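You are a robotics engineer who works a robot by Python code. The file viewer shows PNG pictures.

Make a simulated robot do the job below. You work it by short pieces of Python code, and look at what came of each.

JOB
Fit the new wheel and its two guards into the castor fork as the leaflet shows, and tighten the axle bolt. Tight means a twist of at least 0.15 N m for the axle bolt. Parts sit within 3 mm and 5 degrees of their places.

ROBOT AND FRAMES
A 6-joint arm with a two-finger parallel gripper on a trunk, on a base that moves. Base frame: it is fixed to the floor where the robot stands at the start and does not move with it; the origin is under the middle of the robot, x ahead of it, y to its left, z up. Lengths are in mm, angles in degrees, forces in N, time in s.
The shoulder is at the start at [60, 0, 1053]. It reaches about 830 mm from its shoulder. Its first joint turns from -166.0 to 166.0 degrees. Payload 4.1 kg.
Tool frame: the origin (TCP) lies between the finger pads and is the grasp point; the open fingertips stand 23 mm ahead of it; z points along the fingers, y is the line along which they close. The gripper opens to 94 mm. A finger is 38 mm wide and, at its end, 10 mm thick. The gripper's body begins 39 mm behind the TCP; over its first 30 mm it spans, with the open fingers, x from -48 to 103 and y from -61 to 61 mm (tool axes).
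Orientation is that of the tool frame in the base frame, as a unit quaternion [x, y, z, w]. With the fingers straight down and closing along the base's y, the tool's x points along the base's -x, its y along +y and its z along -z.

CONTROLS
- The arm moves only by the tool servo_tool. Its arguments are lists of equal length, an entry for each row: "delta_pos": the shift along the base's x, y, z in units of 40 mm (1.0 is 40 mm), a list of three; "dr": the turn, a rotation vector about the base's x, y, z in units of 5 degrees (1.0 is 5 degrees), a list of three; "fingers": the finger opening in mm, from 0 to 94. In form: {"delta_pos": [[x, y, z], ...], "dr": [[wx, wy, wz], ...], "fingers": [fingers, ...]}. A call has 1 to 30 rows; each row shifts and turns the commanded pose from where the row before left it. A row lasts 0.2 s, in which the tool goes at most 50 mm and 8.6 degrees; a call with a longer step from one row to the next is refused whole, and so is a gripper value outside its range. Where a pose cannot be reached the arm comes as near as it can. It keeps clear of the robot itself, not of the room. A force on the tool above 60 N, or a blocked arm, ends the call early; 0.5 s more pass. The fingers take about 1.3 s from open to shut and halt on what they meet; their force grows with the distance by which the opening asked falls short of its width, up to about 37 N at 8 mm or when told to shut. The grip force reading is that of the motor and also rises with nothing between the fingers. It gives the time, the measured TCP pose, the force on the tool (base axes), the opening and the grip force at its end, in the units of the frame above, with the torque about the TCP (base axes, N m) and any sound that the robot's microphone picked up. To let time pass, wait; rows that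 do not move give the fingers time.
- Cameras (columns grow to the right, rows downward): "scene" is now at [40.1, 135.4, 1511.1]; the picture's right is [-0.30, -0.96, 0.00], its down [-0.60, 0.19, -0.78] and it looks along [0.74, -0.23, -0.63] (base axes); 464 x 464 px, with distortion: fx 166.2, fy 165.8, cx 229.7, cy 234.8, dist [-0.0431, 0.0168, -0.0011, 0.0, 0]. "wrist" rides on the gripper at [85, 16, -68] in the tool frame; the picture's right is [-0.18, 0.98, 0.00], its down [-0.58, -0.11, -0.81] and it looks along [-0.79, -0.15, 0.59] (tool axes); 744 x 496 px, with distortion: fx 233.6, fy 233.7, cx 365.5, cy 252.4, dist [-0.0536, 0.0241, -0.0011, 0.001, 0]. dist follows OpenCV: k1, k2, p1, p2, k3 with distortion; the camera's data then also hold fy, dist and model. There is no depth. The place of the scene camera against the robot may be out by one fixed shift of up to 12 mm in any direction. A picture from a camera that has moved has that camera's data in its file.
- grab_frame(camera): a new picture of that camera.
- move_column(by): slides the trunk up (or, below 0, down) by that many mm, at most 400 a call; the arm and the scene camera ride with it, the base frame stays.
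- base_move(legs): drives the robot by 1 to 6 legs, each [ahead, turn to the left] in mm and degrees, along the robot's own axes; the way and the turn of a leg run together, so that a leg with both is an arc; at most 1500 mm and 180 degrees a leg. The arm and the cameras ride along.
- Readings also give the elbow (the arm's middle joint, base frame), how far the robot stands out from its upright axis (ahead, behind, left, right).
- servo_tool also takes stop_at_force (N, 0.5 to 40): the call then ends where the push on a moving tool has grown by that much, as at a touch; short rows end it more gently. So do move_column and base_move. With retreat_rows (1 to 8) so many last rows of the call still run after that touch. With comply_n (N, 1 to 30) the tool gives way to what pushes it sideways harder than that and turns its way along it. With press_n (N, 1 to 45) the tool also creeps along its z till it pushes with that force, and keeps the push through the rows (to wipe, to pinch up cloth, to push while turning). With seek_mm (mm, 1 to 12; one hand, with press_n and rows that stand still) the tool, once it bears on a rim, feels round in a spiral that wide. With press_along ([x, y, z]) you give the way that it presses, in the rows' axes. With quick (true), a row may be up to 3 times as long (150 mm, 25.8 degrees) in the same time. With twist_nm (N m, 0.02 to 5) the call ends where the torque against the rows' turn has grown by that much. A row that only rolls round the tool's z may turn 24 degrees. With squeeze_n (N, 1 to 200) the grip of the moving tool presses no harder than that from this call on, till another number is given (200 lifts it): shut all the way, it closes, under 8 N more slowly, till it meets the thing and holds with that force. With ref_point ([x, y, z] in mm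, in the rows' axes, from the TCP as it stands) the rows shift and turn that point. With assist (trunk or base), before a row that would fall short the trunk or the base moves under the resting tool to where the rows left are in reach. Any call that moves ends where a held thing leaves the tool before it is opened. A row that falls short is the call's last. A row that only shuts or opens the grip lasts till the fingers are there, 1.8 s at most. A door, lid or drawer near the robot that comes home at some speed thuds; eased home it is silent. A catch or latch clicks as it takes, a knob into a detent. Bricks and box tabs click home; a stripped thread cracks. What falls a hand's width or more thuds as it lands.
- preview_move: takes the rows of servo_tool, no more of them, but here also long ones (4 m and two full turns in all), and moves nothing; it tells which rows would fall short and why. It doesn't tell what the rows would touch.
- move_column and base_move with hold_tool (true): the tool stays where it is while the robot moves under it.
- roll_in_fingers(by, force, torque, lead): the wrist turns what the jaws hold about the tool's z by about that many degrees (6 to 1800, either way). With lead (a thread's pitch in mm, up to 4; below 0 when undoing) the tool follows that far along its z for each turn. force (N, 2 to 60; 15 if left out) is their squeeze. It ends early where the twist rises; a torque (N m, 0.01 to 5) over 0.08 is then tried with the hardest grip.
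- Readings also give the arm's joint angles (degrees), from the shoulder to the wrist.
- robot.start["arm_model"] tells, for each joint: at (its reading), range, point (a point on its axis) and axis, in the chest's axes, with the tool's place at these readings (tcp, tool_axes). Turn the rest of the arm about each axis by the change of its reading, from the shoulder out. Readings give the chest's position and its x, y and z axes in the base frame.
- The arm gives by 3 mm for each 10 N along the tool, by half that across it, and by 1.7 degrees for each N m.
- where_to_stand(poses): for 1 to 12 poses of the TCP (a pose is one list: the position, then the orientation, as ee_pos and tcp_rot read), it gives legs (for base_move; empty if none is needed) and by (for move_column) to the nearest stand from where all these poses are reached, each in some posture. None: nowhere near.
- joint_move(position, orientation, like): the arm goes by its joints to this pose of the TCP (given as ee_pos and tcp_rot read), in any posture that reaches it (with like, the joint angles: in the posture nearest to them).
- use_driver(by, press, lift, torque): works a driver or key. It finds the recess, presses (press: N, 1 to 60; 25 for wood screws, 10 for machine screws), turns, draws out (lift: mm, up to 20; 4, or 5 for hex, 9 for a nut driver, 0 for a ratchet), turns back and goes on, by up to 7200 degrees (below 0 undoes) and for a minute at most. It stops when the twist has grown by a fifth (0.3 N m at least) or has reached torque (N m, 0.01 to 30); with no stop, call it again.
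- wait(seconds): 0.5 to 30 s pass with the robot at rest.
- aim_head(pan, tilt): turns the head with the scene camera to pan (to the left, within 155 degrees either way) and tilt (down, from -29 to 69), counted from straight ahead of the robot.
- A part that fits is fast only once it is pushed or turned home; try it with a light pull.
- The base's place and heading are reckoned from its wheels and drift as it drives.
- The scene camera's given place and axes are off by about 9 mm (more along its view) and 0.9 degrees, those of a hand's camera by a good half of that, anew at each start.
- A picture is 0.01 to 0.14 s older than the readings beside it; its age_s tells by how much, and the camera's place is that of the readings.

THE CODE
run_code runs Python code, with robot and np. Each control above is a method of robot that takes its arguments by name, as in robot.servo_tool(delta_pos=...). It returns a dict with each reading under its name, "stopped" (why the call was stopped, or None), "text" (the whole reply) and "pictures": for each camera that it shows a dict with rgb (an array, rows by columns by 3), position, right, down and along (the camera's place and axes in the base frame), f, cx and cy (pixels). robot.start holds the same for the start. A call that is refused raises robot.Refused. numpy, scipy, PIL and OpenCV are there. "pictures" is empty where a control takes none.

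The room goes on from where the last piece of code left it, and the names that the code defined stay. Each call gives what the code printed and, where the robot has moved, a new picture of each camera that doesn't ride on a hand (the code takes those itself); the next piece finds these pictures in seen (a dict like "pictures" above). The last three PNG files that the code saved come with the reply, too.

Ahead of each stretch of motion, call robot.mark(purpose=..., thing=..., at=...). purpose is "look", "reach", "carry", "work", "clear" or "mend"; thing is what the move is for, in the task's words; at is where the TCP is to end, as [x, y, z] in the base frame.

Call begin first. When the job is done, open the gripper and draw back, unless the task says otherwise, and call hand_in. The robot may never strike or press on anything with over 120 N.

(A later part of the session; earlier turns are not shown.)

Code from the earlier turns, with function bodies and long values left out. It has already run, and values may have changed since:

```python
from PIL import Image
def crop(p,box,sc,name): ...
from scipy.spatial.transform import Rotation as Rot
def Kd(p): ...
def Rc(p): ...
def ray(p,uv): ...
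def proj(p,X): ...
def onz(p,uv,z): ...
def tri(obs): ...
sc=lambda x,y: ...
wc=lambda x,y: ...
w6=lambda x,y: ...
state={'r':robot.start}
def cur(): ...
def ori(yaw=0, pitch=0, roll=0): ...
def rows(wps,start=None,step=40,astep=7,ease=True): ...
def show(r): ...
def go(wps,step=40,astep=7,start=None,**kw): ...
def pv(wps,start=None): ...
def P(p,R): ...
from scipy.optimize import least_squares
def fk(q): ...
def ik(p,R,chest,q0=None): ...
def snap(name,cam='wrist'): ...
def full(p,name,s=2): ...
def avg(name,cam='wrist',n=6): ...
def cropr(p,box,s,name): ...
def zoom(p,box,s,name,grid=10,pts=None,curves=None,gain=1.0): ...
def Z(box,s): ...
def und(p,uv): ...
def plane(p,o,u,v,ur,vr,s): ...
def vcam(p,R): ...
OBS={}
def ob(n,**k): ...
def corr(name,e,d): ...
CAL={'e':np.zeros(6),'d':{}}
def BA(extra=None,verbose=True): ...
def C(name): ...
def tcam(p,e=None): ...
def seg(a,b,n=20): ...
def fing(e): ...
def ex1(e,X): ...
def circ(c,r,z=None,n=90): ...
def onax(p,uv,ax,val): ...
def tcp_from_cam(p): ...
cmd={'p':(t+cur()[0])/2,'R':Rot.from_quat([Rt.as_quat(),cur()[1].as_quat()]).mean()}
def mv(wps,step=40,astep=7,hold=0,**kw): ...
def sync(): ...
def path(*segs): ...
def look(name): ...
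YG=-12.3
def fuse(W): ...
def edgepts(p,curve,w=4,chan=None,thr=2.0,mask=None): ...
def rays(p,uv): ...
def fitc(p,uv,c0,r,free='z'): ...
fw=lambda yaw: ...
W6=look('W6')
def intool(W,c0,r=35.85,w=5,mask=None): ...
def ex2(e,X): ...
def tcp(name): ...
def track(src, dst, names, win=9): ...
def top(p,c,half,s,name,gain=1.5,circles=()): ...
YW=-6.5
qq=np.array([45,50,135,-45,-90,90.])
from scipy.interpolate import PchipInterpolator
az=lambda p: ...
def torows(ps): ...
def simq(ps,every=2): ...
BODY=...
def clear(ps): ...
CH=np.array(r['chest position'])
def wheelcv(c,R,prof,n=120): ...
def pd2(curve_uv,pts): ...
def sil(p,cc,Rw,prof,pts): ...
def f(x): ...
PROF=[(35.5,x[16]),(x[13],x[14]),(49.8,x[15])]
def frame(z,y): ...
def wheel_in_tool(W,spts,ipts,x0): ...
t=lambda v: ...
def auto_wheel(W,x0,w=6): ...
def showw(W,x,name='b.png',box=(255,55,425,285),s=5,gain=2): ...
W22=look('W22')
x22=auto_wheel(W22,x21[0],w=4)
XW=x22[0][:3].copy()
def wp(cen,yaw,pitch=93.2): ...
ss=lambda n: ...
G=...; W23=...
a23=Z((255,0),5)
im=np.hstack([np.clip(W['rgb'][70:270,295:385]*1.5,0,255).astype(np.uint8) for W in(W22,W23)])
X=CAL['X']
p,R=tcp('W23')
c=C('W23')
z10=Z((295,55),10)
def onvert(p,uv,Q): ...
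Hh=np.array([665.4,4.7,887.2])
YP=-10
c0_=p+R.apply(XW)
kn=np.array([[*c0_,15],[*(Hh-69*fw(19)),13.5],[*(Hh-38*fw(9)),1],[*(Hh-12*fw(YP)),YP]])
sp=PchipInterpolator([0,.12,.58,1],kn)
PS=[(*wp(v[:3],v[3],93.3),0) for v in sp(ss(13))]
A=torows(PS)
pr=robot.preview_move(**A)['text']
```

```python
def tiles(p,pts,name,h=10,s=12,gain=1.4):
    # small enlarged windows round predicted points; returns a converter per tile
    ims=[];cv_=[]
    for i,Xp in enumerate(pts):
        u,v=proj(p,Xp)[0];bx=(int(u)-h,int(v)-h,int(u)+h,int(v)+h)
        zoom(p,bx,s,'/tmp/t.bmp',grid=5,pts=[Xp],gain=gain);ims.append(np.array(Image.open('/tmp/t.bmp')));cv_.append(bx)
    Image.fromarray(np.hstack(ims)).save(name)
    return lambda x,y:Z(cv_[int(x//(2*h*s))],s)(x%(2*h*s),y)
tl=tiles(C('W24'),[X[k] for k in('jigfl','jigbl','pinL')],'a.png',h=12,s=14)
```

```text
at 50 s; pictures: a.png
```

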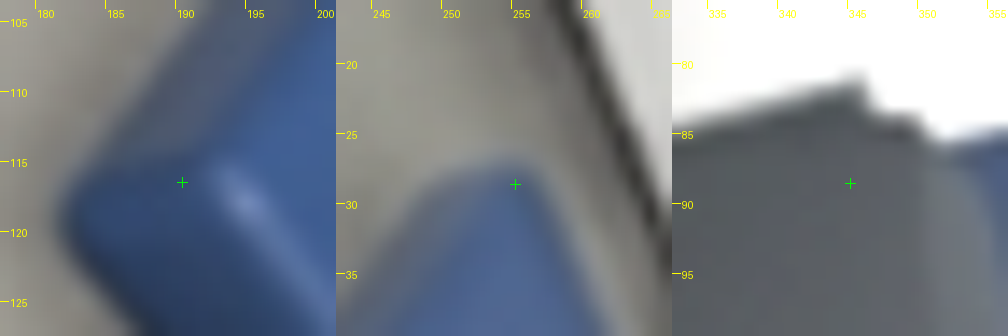

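```python
ob('jigfl',W24=tl(210,166));ob('jigbl',W24=tl(524,154));ob('pinL',W24=tl(876,166))
BA(ex2,False);X=CAL['X'];p,R=tcp('W24');w_=p+R.apply(XW);print(p.round(2),cmd['p'],w_.round(2),X['lo'],(X['lo']-w_)@fw(YP),(X['lo']-w_)@fw(YP+90))
cmd['p']=p.copy();cmd['R']=R
d=X['lo']-11.2*fw(YP)-w_;d[2]=-1
mv(path((p+d,None,0,1),(p+d+[0,0,-1.6],None,0,.55)),hold=3,stop_at_force=3)
```

```text
e [ 1.16  5.23 -5.98  0.    0.23  0.74] [0.4  0.33 0.47 0.1  0.09 0.09] cost 51.3
{}
[604.7   17.49 886.59] [604.95783472  16.80964457 886.58226121] [653.35   7.59 887.27] [665.10082238   4.73697973 869.58643446] 12.063871823379754 -0.7654075562438691
{'stopped': None, 'time_s': 51.8, 'ee_pos': [605.9, 16.7, 884.8], 'tcp_rot': [0.525, 0.44, 0.47, 0.557], 'ft_force': [-0.8, -0.4, 0.7], 'moment': [-0.07, -0.03, 0.01], 'grip_width': 24.3, 'gripper_force': 22.2, 'joint angles': [-10.7, 64.7, 0.0, 130.4, 21.6, -107.7, 95.8]}
['mean force: [0.07, -0.01, -0.57]', "joints allow a turn about the tool's z of: [70.0, -260.0]"]
cmd [605.4  16.6 884. ] meas-cmd [0.5 0.1 0.8] [-0.17 -0.13 -0.01]
at 52 s; pictures: scene
```

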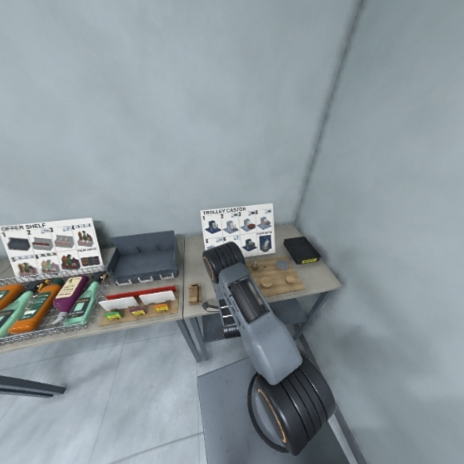

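```python
robot.mark(purpose='clear',thing='new wheel',at=(X['lo']-87*fw(YP)).tolist())
mv([(cmd['p'],None,34)])
W25=look('W25');fuse(W25);x25=auto_wheel(W25,x22[0],w=3);print(x25)
if abs(x25[0][3]-3.3)<2:
    q=X['lo']-87.5*fw(YP);q[2]=884.3
    mv(path((q,ori(YP,90,90),34,7)),hold=1)
W26=look('W26');fuse(W26)
zoom(C('W26'),(255,35,445,265),5,'a.png',gain=1.6,curves=[circ(X['up'],15,n=40),circ(G,36,n=60)],pts=[X['pinR'],X['pinL'],X['sL'],X['sR']])
tl=tiles(C('W26'),[X[k] for k in('jigfl','jigbl','pinL')],'b.png',h=12,s=14)
```

```text
{'stopped': None, 'time_s': 52.6, 'ee_pos': [605.8, 16.8, 884.9], 'tcp_rot': [0.528, 0.441, 0.47, 0.554], 'ft_force': [1.0, -0.2, 0.5], 'moment': [0.0, 0.0, -0.04], 'grip_width': 34.6, 'gripper_force': 0.0, 'joint angles': [-10.8, 64.4, 0.0, 130.7, 21.6, -107.1, 95.8]}
['mean force: [-0.22, -0.24, -0.33]', "joints allow a turn about the tool's z of: [70.0, -260.0]"]
cmd [605.4  16.6 884. ] meas-cmd [0.4 0.2 0.9] [0.14 0.24 0.06]
cam-cmd [-0.1 -0.   2.2] [-0.01  0.37  0.06]
(array([-1.29, -3.22, 50.27,  3.93,  0.63]), 0.75, 67)
{'stopped': None, 'time_s': 53.8, 'ee_pos': [578.2, 19.2, 885.6], 'tcp_rot': [0.542, 0.456, 0.452, 0.542], 'ft_force': [-1.2, -0.2, 0.4], 'moment': [0.01, 0.0, 0.0], 'grip_width': 34.6, 'gripper_force': 0.1, 'joint angles': [-13.0, 63.3, 0.0, 135.8, 24.2, -107.3, 97.6]}
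["joints allow a turn about the tool's z of: [70.0, -270.0]"]
cmd [578.9  19.9 884.3] meas-cmd [-0.7 -0.7  1.3] [-0.21  0.25 -0.1 ]
cam-cmd [ 1.2 -0.7  2.6] [ 0.    0.16 -0.12]
at 54 s; pictures: scene, a.png, b.png
```

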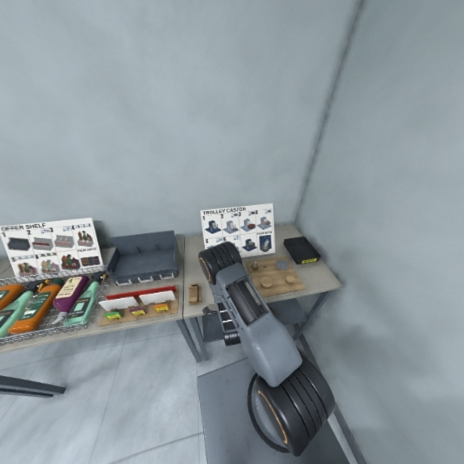

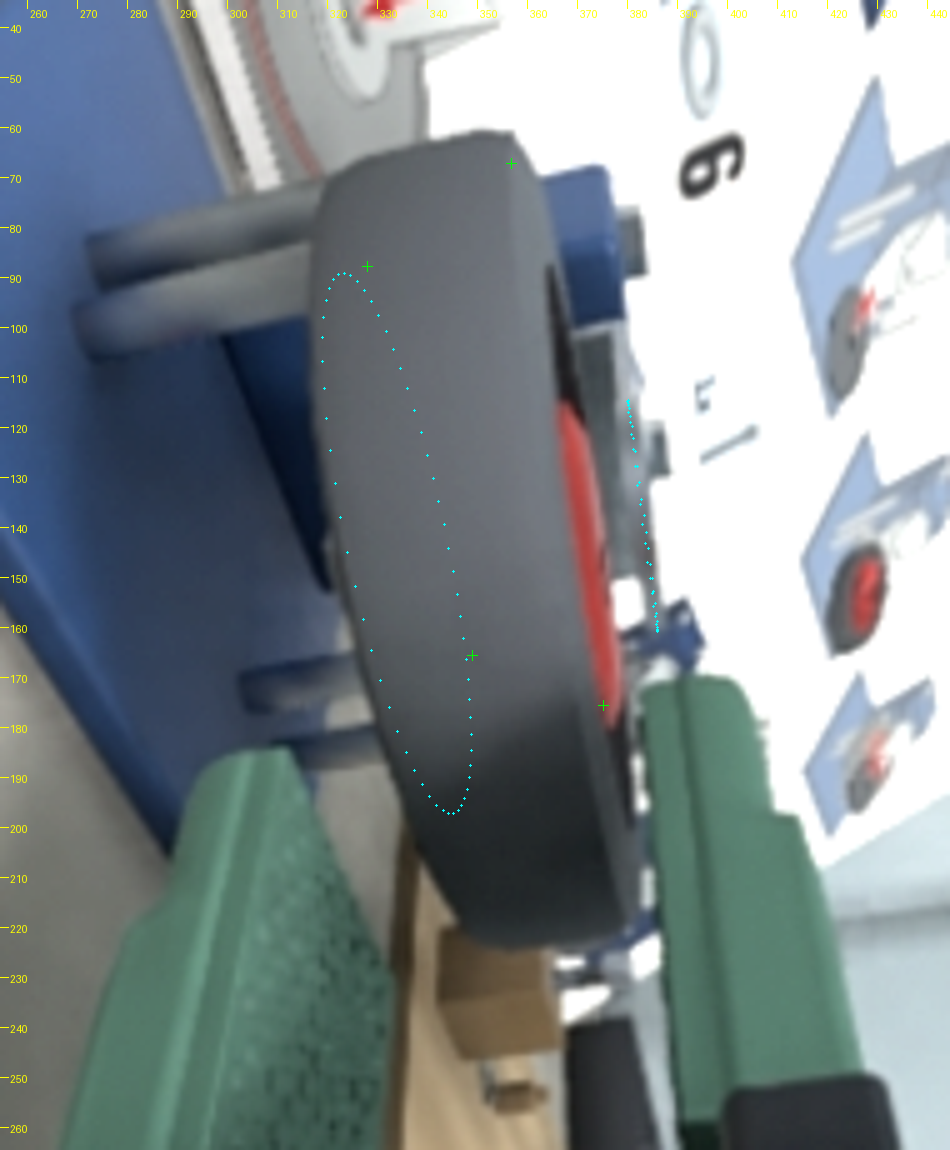

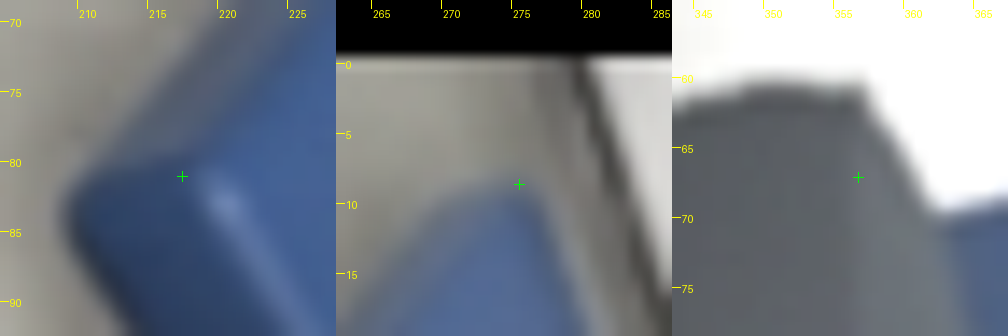

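```python
ob('jigfl',W26=tl(200,156));ob('jigbl',W26=tl(525,170));ob('pinL',W26=tl(878,165))
q=X['lo']-73*fw(YP);q[2]=883.5
robot.mark(purpose='work',thing='new wheel',at=q.tolist())
mv([(cmd['p'],None,2)])
mv(path((q-3*fw(YP),None,2,3),(q+2.5*fw(YP),None,2,.7)),hold=1,stop_at_force=3.5)
r=robot.wait(seconds=.5);state['r']=r;show(r)
W27=look('W27');fuse(W27)
Wp=np.array([X['lo'][0],X['lo'][1],885.2])
zoom(C('W27'),(255,35,445,265),5,'a.png',gain=1.6,curves=wheelcv(Wp,Rot.identity(),PROF[1:],n=60),pts=[X['pinR'],X['pinL'],X['sL'],X['sR']])
```

```text
{'stopped': None, 'time_s': 56.4, 'ee_pos': [578.3, 19.7, 885.2], 'tcp_rot': [0.542, 0.456, 0.452, 0.542], 'ft_force': [0.3, 0.8, 0.1], 'moment': [-0.01, -0.02, -0.01], 'grip_width': 2.7, 'gripper_force': 0.0, 'joint angles': [-13.1, 63.3, 0.0, 135.7, 24.3, -107.3, 97.6]}
['mean force: [-0.04, 0.18, -0.02]', "joints allow a turn about the tool's z of: [70.0, -270.0]"]
cmd [578.9  19.9 884.3] meas-cmd [-0.6 -0.2  0.9] [-0.21  0.25 -0.1 ]
{'stopped': "stopped in row 8: the force on the tool changed by as much as was asked; the commanded pose now lies on the row's line, as far along as the tool got", 'time_s': 58.5, 'ee_pos': [591.7, 18.1, 885.1], 'tcp_rot': [0.542, 0.456, 0.452, 0.542], 'ft_force': [0.1, 0.7, 0.0], 'moment': [0.01, 0.0, 0.03], 'grip_width': 2.7, 'gripper_force': 0.0, 'joint angles': [-12.0, 62.9, 0.0, 134.1, 23.0, -105.5, 96.4]}
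["joints allow a turn about the tool's z of: [70.0, -260.0]", "stopped in row 8: the force on the tool changed by as much as was asked; the commanded pose now lies on the row's line, as far along as the tool got"]
cmd [595.7  17.  883.5] meas-cmd [-4.   1.1  1.6] [-0.21  0.25 -0.1 ]
{'stopped': None, 'time_s': 59.0, 'ee_pos': [591.7, 18.2, 885.1], 'tcp_rot': [0.542, 0.456, 0.452, 0.542], 'ft_force': [0.7, -0.3, -0.4], 'moment': [-0.02, 0.0, 0.04], 'grip_width': 2.7, 'gripper_force': 0.1, 'joint angles': [-12.0, 62.9, 0.0, 134.1, 23.0, -105.5, 96.4]}
['mean force: [-0.12, -0.17, 0.02]']
cam-cmd [-0.1  0.4  0.1] [0.05 0.1  0.03]
at 59 s; pictures: scene, a.png
```

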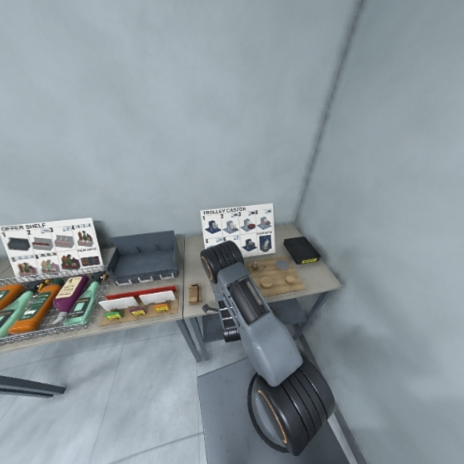

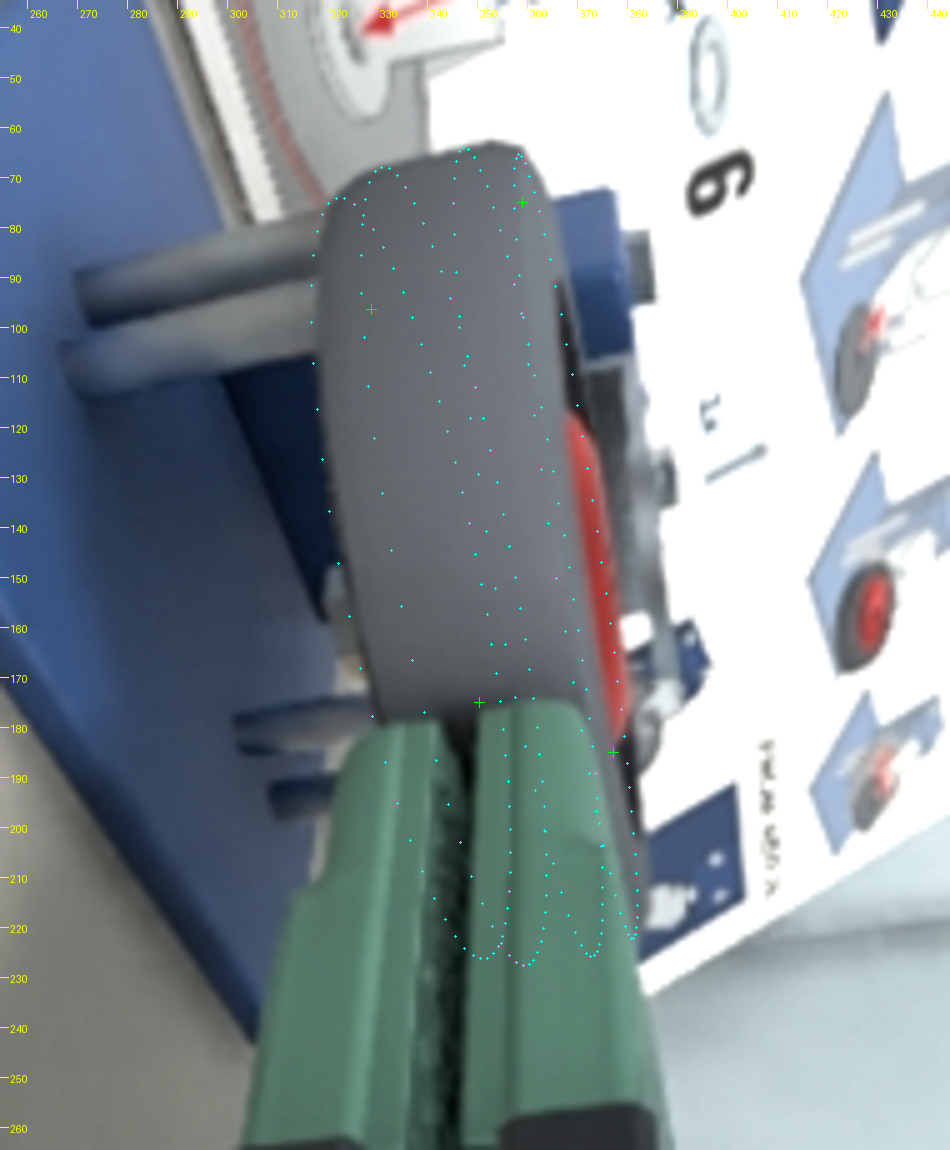

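```python
cmd['R']=ori(YP,90,90)
p0_=cmd['p'].copy()
mv(path((p0_+.7*fw(YP)+.4*fw(YP-90),None,2,1),(p0_+1.7*fw(YP)+3*fw(YP-90),None,2,1)),hold=3)
W28=look('W28');fuse(W28)
zoom(C('W28'),(255,35,445,265),5,'a.png',gain=1.6,curves=wheelcv(Wp,Rot.identity(),PROF[1:],n=60),pts=[X['pinR'],X['pinL'],X['sL'],X['sR']])
tl=tiles(C('W28'),[X[k] for k in('jigfl','jigbl')],'b.png',h=12,s=14)
```

```text
{'stopped': None, 'time_s': 60.4, 'ee_pos': [591.5, 14.5, 883.5], 'tcp_rot': [0.542, 0.456, 0.452, 0.542], 'ft_force': [-0.1, -1.0, -0.7], 'moment': [-0.02, 0.02, 0.01], 'grip_width': 2.7, 'gripper_force': 0.1, 'joint angles': [-11.1, 63.0, 0.0, 134.0, 22.1, -105.6, 96.2]}
['mean force: [-0.09, 0.25, -0.18]', "joints allow a turn about the tool's z of: [70.0, -260.0]"]
cmd [592.9  14.9 885.1] meas-cmd [-1.4 -0.4 -1.6] [-0.21  0.25 -0.1 ]
cam-cmd [-0.6 -0.6 -2.1] [-0.08  0.17 -0.08]
at 60 s; pictures: scene, a.png, b.png
```

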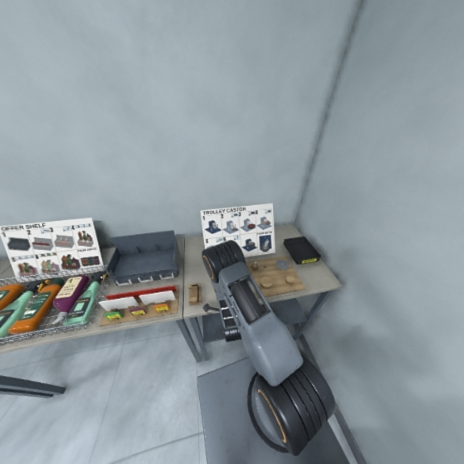

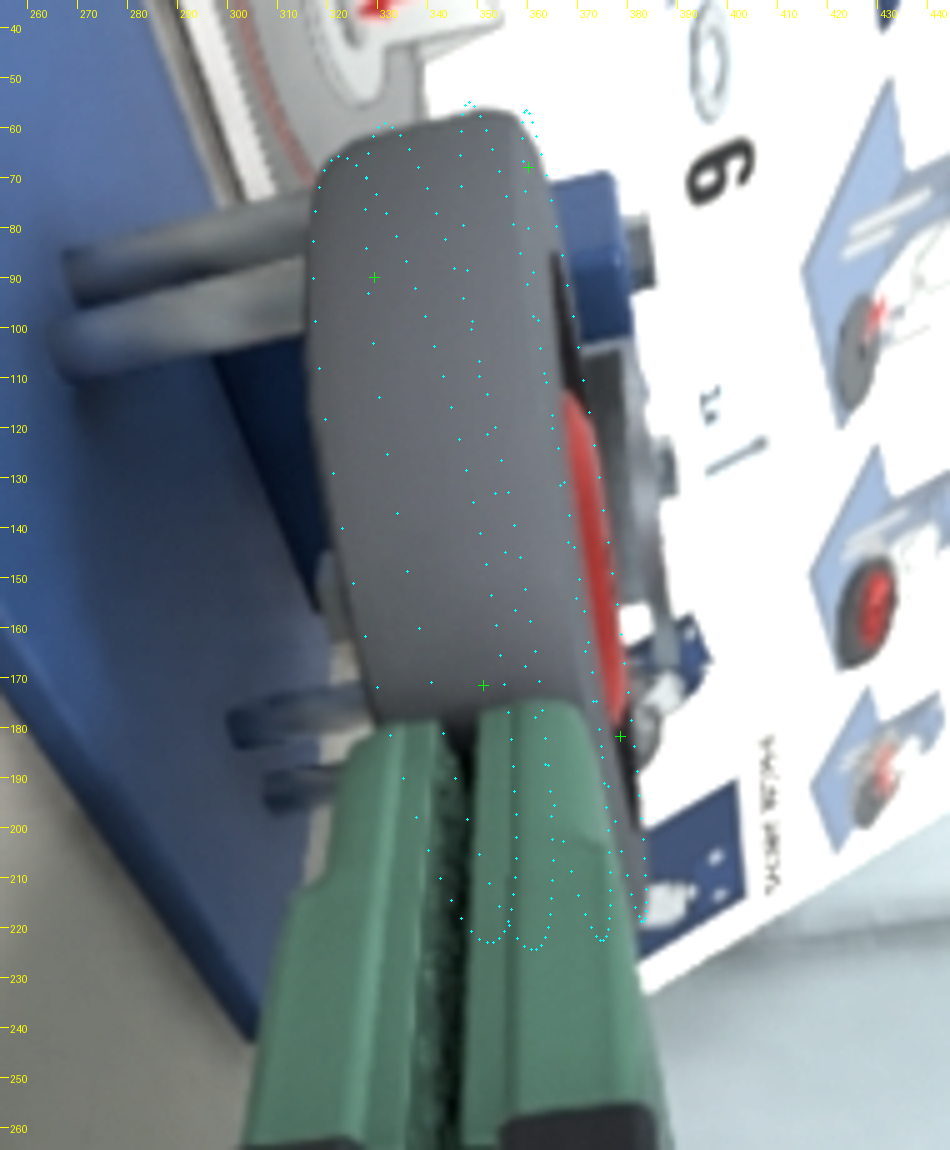

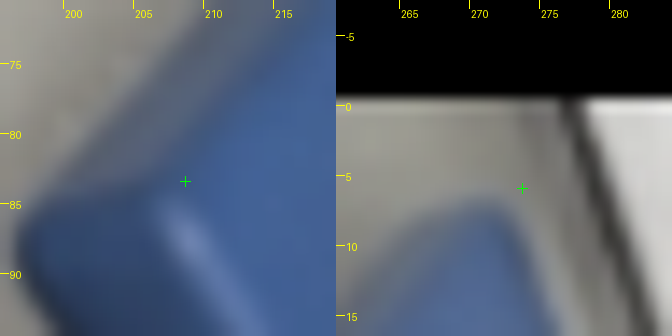

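```python
ob('jigfl',W28=tl(150,190));ob('jigbl',W28=tl(494,192))
mv(path((cmd['p']+1.3*fw(-22),None,2,.7)),hold=3)
W29=look('W29');fuse(W29)
```

```text
{'stopped': None, 'time_s': 61.5, 'ee_pos': [591.4, 14.4, 884.5], 'tcp_rot': [0.542, 0.456, 0.453, 0.541], 'ft_force': [-1.8, 0.9, 0.2], 'moment': [0.03, -0.02, 0.02], 'grip_width': 2.7, 'gripper_force': 0.2, 'joint angles': [-11.0, 63.0, 0.0, 133.9, 21.9, -105.5, 96.1]}
['mean force: [-1.25, 0.58, 0.01]', "joints allow a turn about the tool's z of: [70.0, -260.0]"]
cmd [594.1  14.4 885.1] meas-cmd [-2.7  0.  -0.6] [-0.09  0.24  0.02]
cam-cmd [-1.2 -0.1 -2.1] [-0.08  0.14 -0.02]
at 62 s; pictures: scene
```

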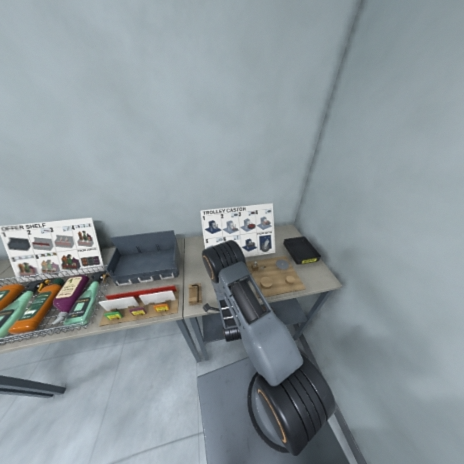

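```python
cmd['p']=np.array([592.4,14.4,884.2]);cmd['R']=W29['fused'][1]
wc0=np.array([665.2,4.7,885])
def clear(ps,top=906):
    out=[]
    for p,R,f in ps:
        h=f/2+14
        B=np.r_[BODY[4:],[[x,y,z] for x in(-19,0,19) for y in(-h,h) for z in(23,0,-20)]];pts=np.array(p)+R.apply(B)
        dw=np.hypot(np.maximum(np.hypot(pts[:,0]-wc0[0],pts[:,1]-wc0[1])-50,0),np.maximum(pts[:,2]-top,0)).min()
        ed=(pts[:,:2]-[511,-179])@fw(YW)[:2];dt=np.hypot(np.maximum(-ed,0),np.maximum(pts[:,2]-821,0)).min()
        out.append((round(dw),round(dt)))
    return out
kn=np.array([[*cmd['p'],90,90,YP-az(cmd['p'])],[576,10,890,80,82,-3],[576,-10,922,52,58,0],[597,-35,955,24,32,0],[625,-62,965,0,8,0]])
sp=PchipInterpolator([0,.17,.46,.75,1],kn)
PS=[(v[:3],ori(az(v[:3])+v[5],v[3],v[4]),2) for v in sp(np.linspace(0,1,21)[1:])]
A=torows(PS);simq(PS,2);pr=robot.preview_move(**A)['text'];print(pr);print(clear(PS))
```

```text
max step 8.826432166134776 6.845795231210853 20
0 [586.  14. 885.] [  -9.   62.  136.   16. -105.   93.] 0.0 low [548.  45. 840.]
2 [576.  11. 889.] [ -4.  57. 141.   6. -99.  85.] 0.0 low [531.  35. 846.]
4 [576.   6. 896.] [ -2.  50. 144.   3. -87.  77.] 0.0 low [588.  17. 857.]
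6 [576.  -1. 908.] [  0.  39. 147.   1. -69.  68.] 0.0 low [580.   5. 866.]
8 [576.  -9. 921.] [  2.  30. 147.  -0. -49.  59.] 0.0 low [572.  -9. 878.]
10 [579. -17. 933.] [  3.  23. 144.  -0. -30.  50.] 0.0 low [568. -22. 892.]
12 [587. -26. 946.] [  4.  19. 138.  -0. -11.  41.] 0.0 low [571. -35. 908.]
14 [597. -35. 955.] [  5.  19. 131.   1.   6.  31.] 0.0 low [575. -49. 921.]
16 [607. -45. 960.] [  6.  22. 123.   0.  21.  22.] 0.0 low [582. -64. 931.]
18 [619. -56. 964.] [  8.  26. 113.   0.  36.  13.] 0.0 low [592. -79. 939.]
19 [625. -62. 965.] [  8.  29. 108.   0.  43.   8.] 0.0 low [635. -97. 942.]
every row is in reach
[(6, 19), (11, 22), (14, 26), (14, 31), (13, 39), (13, 48), (13, 58), (15, 63), (17, 68), (20, 73), (22, 79), (24, 86), (25, 92), (28, 98), (30, 103), (32, 107), (34, 111), (36, 115), (37, 118), (37, 121)]
at 62 s; pictures: scene
```

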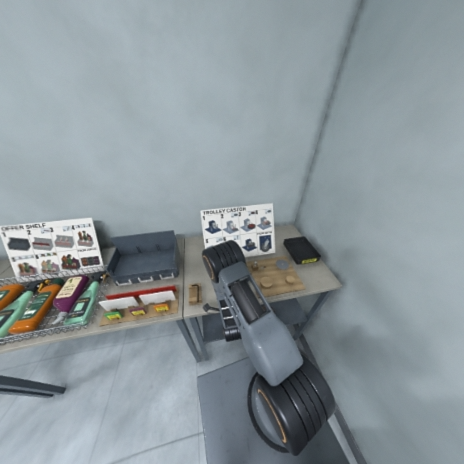

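```python
robot.mark(purpose='clear',thing='new wheel',at=[625,-62,965])
mv(A)
W30=look('W30');fuse(W30);c=C('W30')
full(W30,'w.png')
zoom(c,(370,105,550,275),6,'a.png',gain=1.5,curves=[circ(X['lo'],35.5,897.2),circ(X['up'],15)],pts=[X['pinR'],X['pinL'],X['up'],X['jigfl'],X['jigfr']])
```

```text
{'stopped': None, 'time_s': 66.0, 'ee_pos': [626.5, -62.8, 964.6], 'tcp_rot': [0.141, 0.99, 0.001, 0.0], 'ft_force': [0.2, 0.4, -0.7], 'moment': [0.01, -0.06, -0.04], 'grip_width': 2.7, 'gripper_force': 0.1, 'joint angles': [8.4, 29.0, 0.0, 108.0, 0.1, 43.0, 7.8]}
["joints allow a turn about the tool's z of: [160.0, -180.0]"]
cmd [625. -62. 965.] meas-cmd [ 1.5 -0.8 -0.4] [ 0.11 -0.02 -0.04]
cam-cmd [ 1.2 -1.2  1.7] [ 0.15  0.01 -0.14]
at 66 s; pictures: scene, w.png, a.png
```

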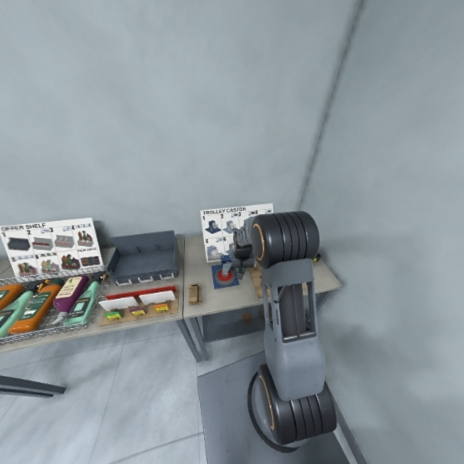

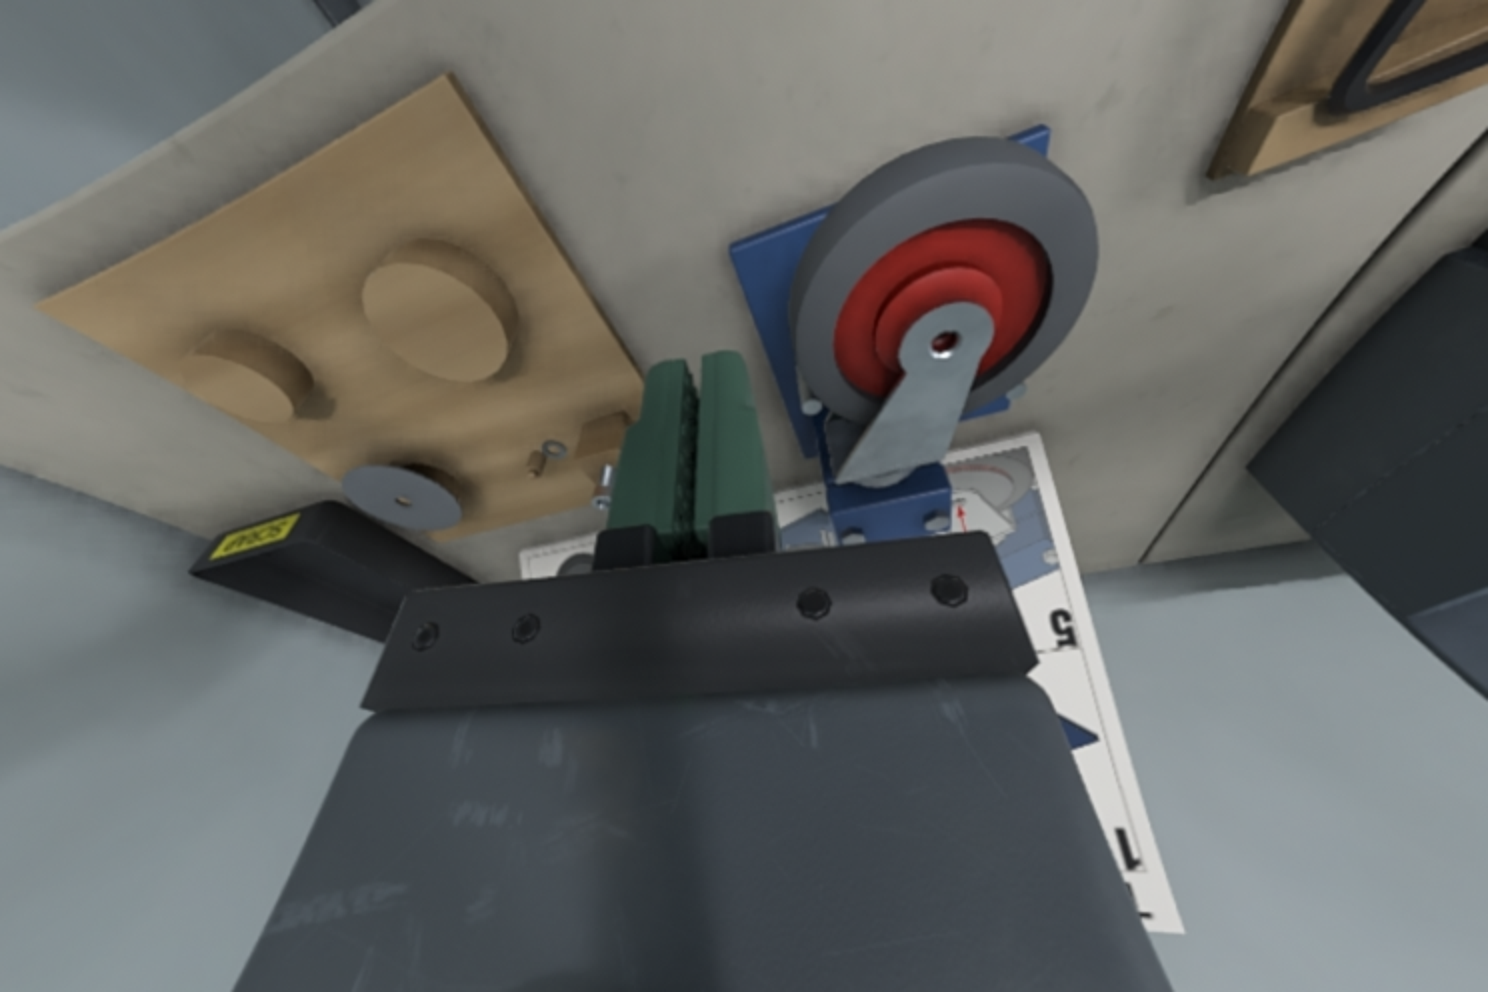

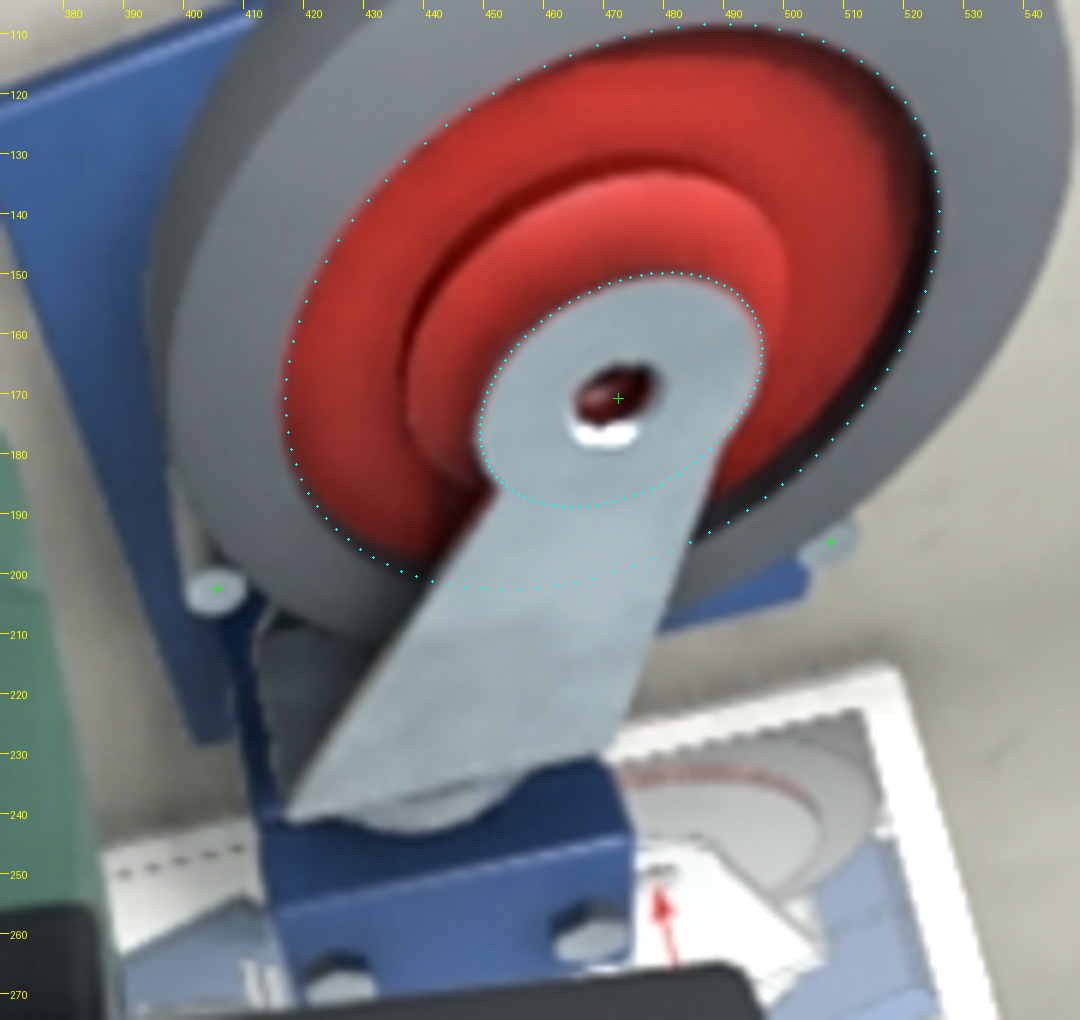

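```python
a30=Z((370,105),6)
ob('up',W30=a30(615,401));ob('pinR',W30=a30(216,592));ob('pinL',W30=a30(829,543));ob('jigfr',W30=wc(728.5,250));ob('jigfl',W30=wc(1050.5,129));ob('g2',W30=wc(403,501));ob('washer',W30=wc(553.5,449));ob('bolt',W30=wc(602,503));ob('bc2',W30=wc(37,304));ob('bc1',W30=wc(445,75));ob('lfbl',W30=a30(897,660));ob('lfbr',W30=wc(519,550))
BA(ex2,False);X=CAL['X'];c=C('W30')
def legfit(c,w=2.5):
    cv=circ(X['up'],15,n=120);an=np.degrees(np.arctan2(cv[:,1]-X['up'][1],cv[:,0]-X['up'][0]));m=(an>85)|(an<-125)
    return fitc(c,edgepts(c,cv,w=w,mask=m),X['up'],15,'r')
def ridgefit(c,w=2.5):
    Q=np.array([X['up'][0],X['up'][1],897.2]);cv=circ(Q,35.5,n=120);an=np.degrees(np.arctan2(cv[:,1]-Q[1],cv[:,0]-Q[0]));m=(an>30)|(an<-55)
    e=edgepts(c,cv,w=w,mask=m);return fitc(c,e,Q,35.5,'r'),fitc(c,e,Q,35.6,'z')
print(X['up'],X['g2'],X['washer'],legfit(c),ridgefit(c))
p,R=tcp('W30');cmd['p']=p.copy();cmd['R']=R
g=X['g2']-4*fw(YG)+[0,0,20.2]
robot.mark(purpose='reach',thing='second guard',at=g.tolist())
kn=np.array([cmd['p'],[645,-210,945],g+[0,8,35],g+[0,0,12]]);sp=PchipInterpolator([0,.5,.88,1],kn)
PS=[(v,ori(YG-4*(1-u)),83) for v,u in zip(sp(ss(11)),ss(11))]
mv(torows(PS),hold=1)
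W31=look('W31');fuse(W31);g31=intool(W31,[-4,0,32.2]);print(g31);full(W31,'w.png')
```

```text
e [ 1.13  5.33 -6.02  0.    0.2   0.73] [0.38 0.32 0.46 0.09 0.09 0.08] cost 60.5
{}
[665.27341283   4.75567483 905.5399166 ] [ 668.56864587 -325.8955225   852.41983401] [ 695.68805099 -221.21735153  829.52709954] (array([665.81,   4.91,  15.22]), 0.03, 50) ((array([665.46,   4.72,  35.93]), 0.05, 92), (array([664.4 ,   4.51, 898.5 ]), 0.05, 92))
max step 39.49992328657708 0.4537941397445558 11
{'stopped': None, 'time_s': 68.5, 'ee_pos': [664.8, -325.3, 883.8], 'tcp_rot': [0.107, 0.994, -0.001, -0.001], 'ft_force': [-0.1, -0.1, -0.4], 'moment': [-0.04, -0.03, -0.03], 'grip_width': 83.5, 'gripper_force': 0.0, 'joint angles': [34.5, 59.0, 0.0, 68.8, -0.3, 52.1, -22.0]}
["joints allow a turn about the tool's z of: [190.0, -150.0]"]
cmd [ 664.7 -325.   884.6] meas-cmd [ 0.1 -0.3 -0.8] [-0.1   0.13  0.01]
cam-cmd [-0.2  0.1 -1.7] [-0.16  0.17  0.03]
(array([-4.22,  0.11, 31.53]), 0.1, 90)
at 68 s; pictures: scene, w.png
```

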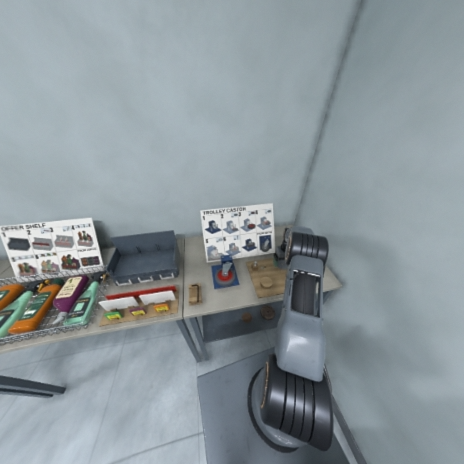

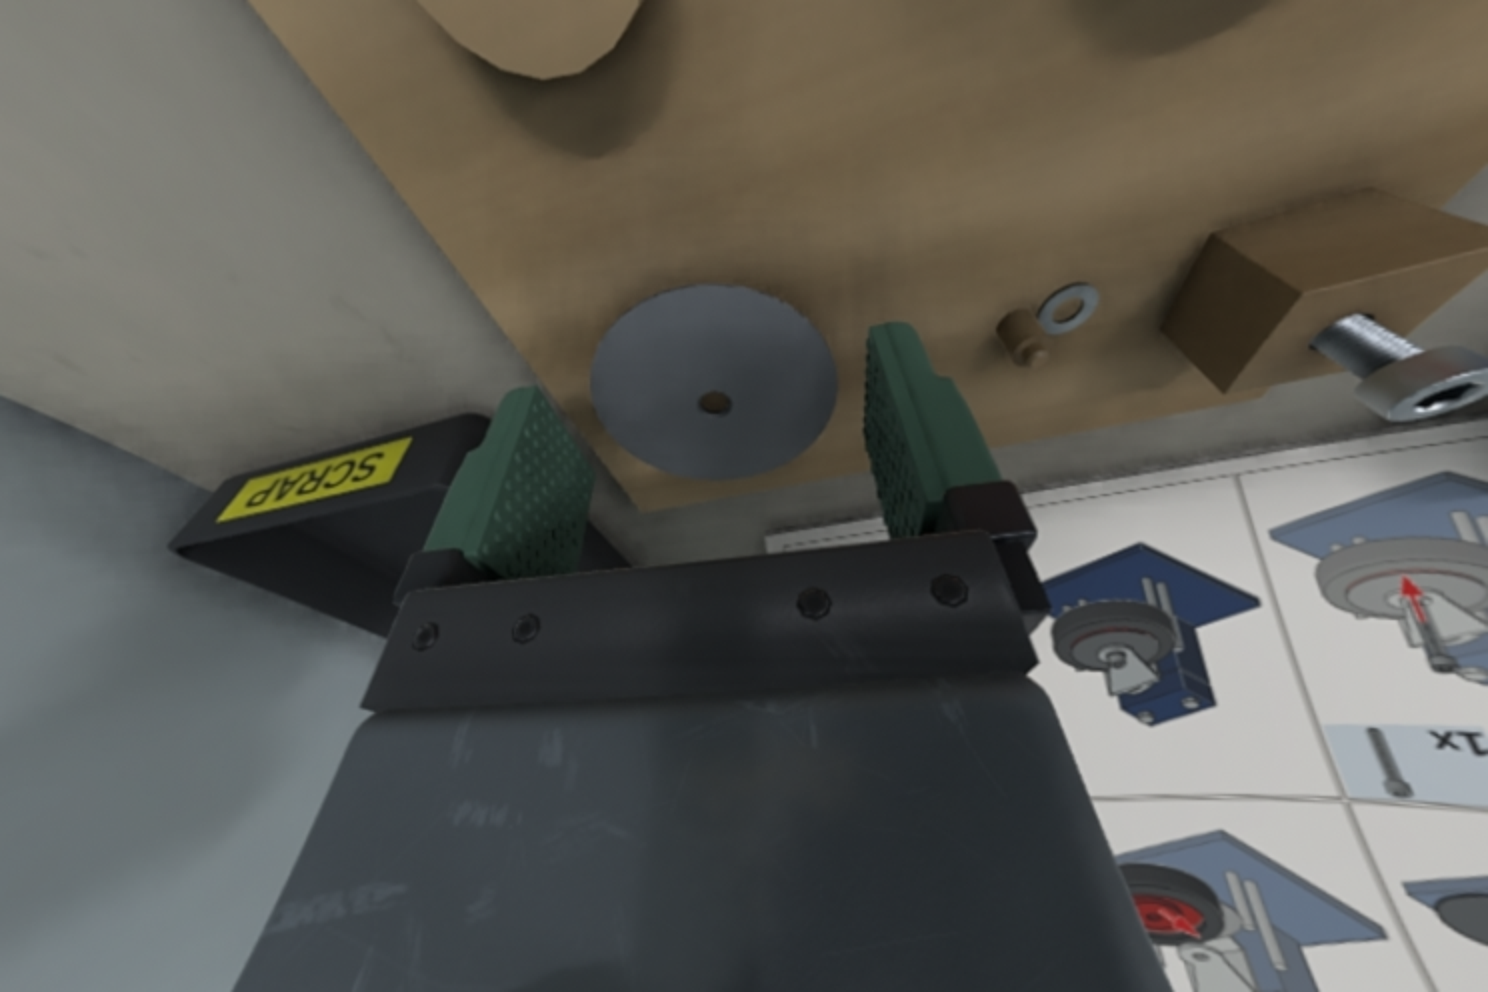

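```python
cmd['p']=cmd['p']+[0,0,-.7]
mv(path((cmd['p']+[0,0,-11.7],None,80,4)),hold=1)
W32=look('W32');fuse(W32);g32=intool(W32,[-4,0,20]);print(g32,intool(W32,[-4,0,20],r=36),intool(W6,[-6,0,18]))
tc=tcam(W32);h=state['r']['grip_width']/2
zoom(tc,(255,150,460,270),6,'a.png',gain=2,curves=[circ(g32[0],35.85,n=60)]+[seg([-19,y,23],[19,y,23]) for y in(-h,h)])
```

```text
{'stopped': None, 'time_s': 69.3, 'ee_pos': [664.6, -325.6, 871.6], 'tcp_rot': [0.107, 0.994, -0.001, -0.001], 'ft_force': [-0.3, -0.6, 0.8], 'moment': [-0.01, 0.01, -0.03], 'grip_width': 80.1, 'gripper_force': 0.1, 'joint angles': [34.5, 60.3, 0.0, 68.4, -0.3, 51.2, -22.0]}
["joints allow a turn about the tool's z of: [190.0, -150.0]"]
cmd [ 664.7 -325.   872.2] meas-cmd [-0.1 -0.6 -0.6] [-0.1   0.13  0.01]
cam-cmd [-0.8  0.2 -0.4] [-0.28  0.23  0.07]
(array([-4.39,  0.25, 20.44]), 0.11, 90) (array([-4.77,  0.16, 20.84]), 0.11, 90) (array([-6.21, -0.05, 17.21]), 0.25, 89)
at 69 s; pictures: scene, a.png
```

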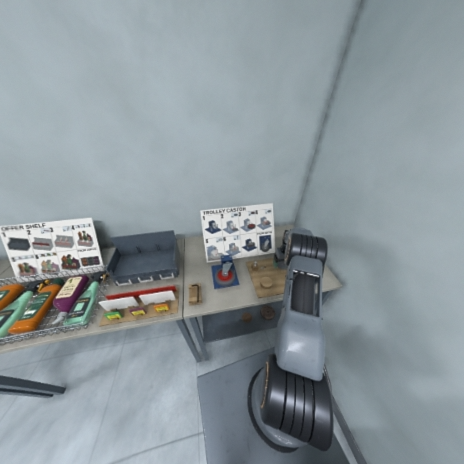

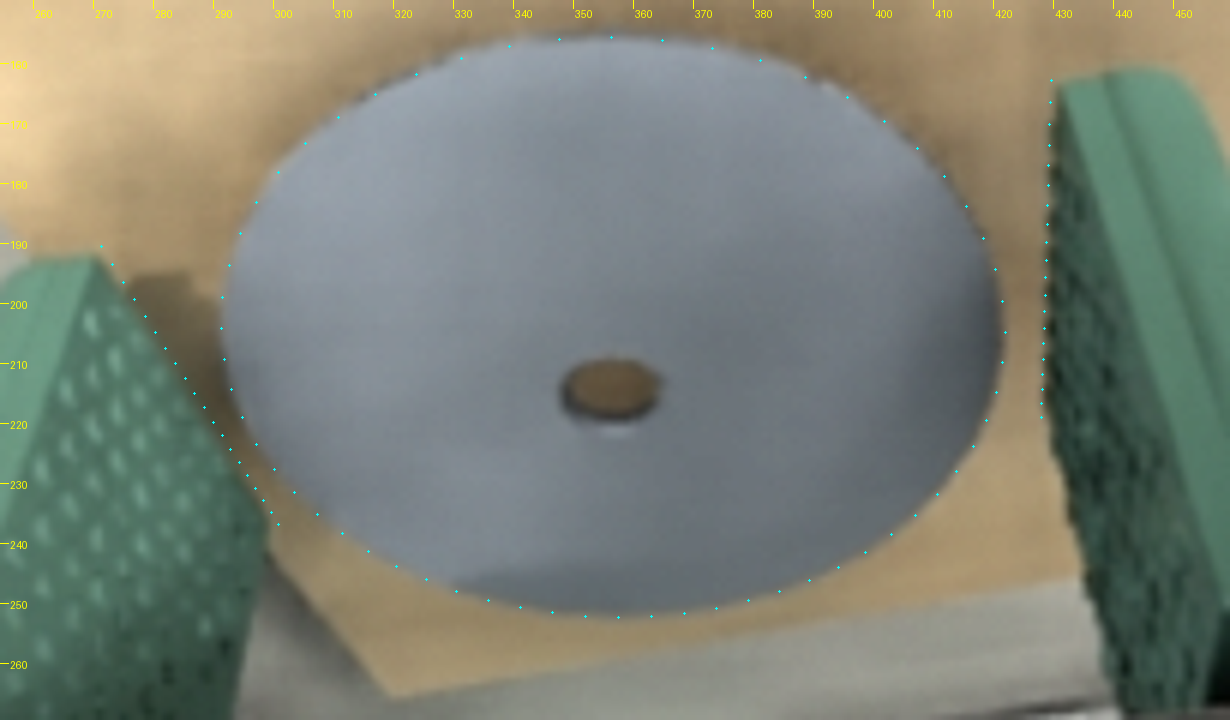

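```python
mv(dict(delta_pos=[[0,0,-1.3/40],[0,0,0],[0,0,0]],dr=[[0,0,0]]*3,fingers=[80,80,0]),squeeze_n=14)
W33=look('W33');fuse(W33);print(intool(W33,[-4,0,19]))
def guard5(W,x0,w=3,mfun=None):
    tc=tcam(W);x=np.array(x0,float)
    cvf=lambda x,n:x[:3]+Rot.from_rotvec(np.radians([x[3],x[4],0])).apply(circ([0,0,0],35.85,n=n))
    for ww in(w,2):
        cv=cvf(x,120);m=np.abs(cv[:,1])<34.5
        if mfun: m&=mfun(cv)
        pts=edgepts(tc,cv,w=ww,mask=m)
        s=least_squares(lambda y:np.r_[pd2(proj(tc,cvf(y,240)),pts),y[3]/.3],x,loss='cauchy',f_scale=.3);x=s.x
    return x.round(2),round(float(np.median(np.abs(s.fun))),2),len(pts)
print(guard5(W32,[-4.3,0,20.4,0,0]),guard5(W33,[-4.3,0,19.2,0,0]))
if 66<state['r']['grip_width']<74:
    robot.mark(purpose='carry',thing='second guard',at=[661.3,5.7,920.5])
    mv(path((cmd['p']+[0,0,12],None,0,6)),hold=1)
    W34=look('W34');fuse(W34);print(intool(W34,[-4,0,19]),guard5(W34,[-4.3,0,19.2,0,0]));zoom(tcam(W34),(255,150,460,270),6,'a.png',gain=2)
```

```text
{'stopped': None, 'time_s': 71.4, 'ee_pos': [665.0, -324.9, 871.0], 'tcp_rot': [0.107, 0.994, -0.001, -0.001], 'ft_force': [0.6, -0.5, 0.0], 'moment': [0.02, 0.01, 0.01], 'grip_width': 71.1, 'gripper_force': 11.8, 'joint angles': [34.4, 60.5, 0.0, 68.4, -0.3, 51.1, -21.9]}
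['mean force: [0.28, 0.13, 0.25]', "joints allow a turn about the tool's z of: [190.0, -150.0]"]
cmd [ 664.7 -325.   870.9] meas-cmd [0.3 0.1 0.1] [-0.1   0.13  0.01]
cam-cmd [-1.  -0.4 -0.1] [-0.18  0.16 -0.01]
(array([-3.87,  0.09, 18.77]), 0.12, 85)
(array([-4.51,  0.18, 20.59, -0.06, -0.2 ]), 0.19, 100) (array([-4.17, -0.02, 19.22,  0.15, -0.45]), 0.11, 97)
{'stopped': None, 'time_s': 72.5, 'ee_pos': [665.8, -324.6, 882.4], 'tcp_rot': [0.107, 0.994, -0.001, 0.0], 'ft_force': [0.0, 0.8, 0.0], 'moment': [0.01, 0.0, 0.02], 'grip_width': 71.1, 'gripper_force': 11.0, 'joint angles': [34.5, 59.0, 0.0, 68.8, -0.3, 52.0, -22.0]}
["joints allow a turn about the tool's z of: [190.0, -150.0]"]
cmd [ 664.7 -325.   882.9] meas-cmd [ 1.1  0.4 -0.5] [-0.11  0.01  0.01]
cam-cmd [0.2 0.1 0.6] [-0.23  0.01 -0.01]
(array([-3.47,  0.12, 18.53]), 0.15, 83) (array([-4.05, -0.03, 19.33,  0.07, -0.76]), 0.12, 95)
at 72 s; pictures: scene, a.png
```

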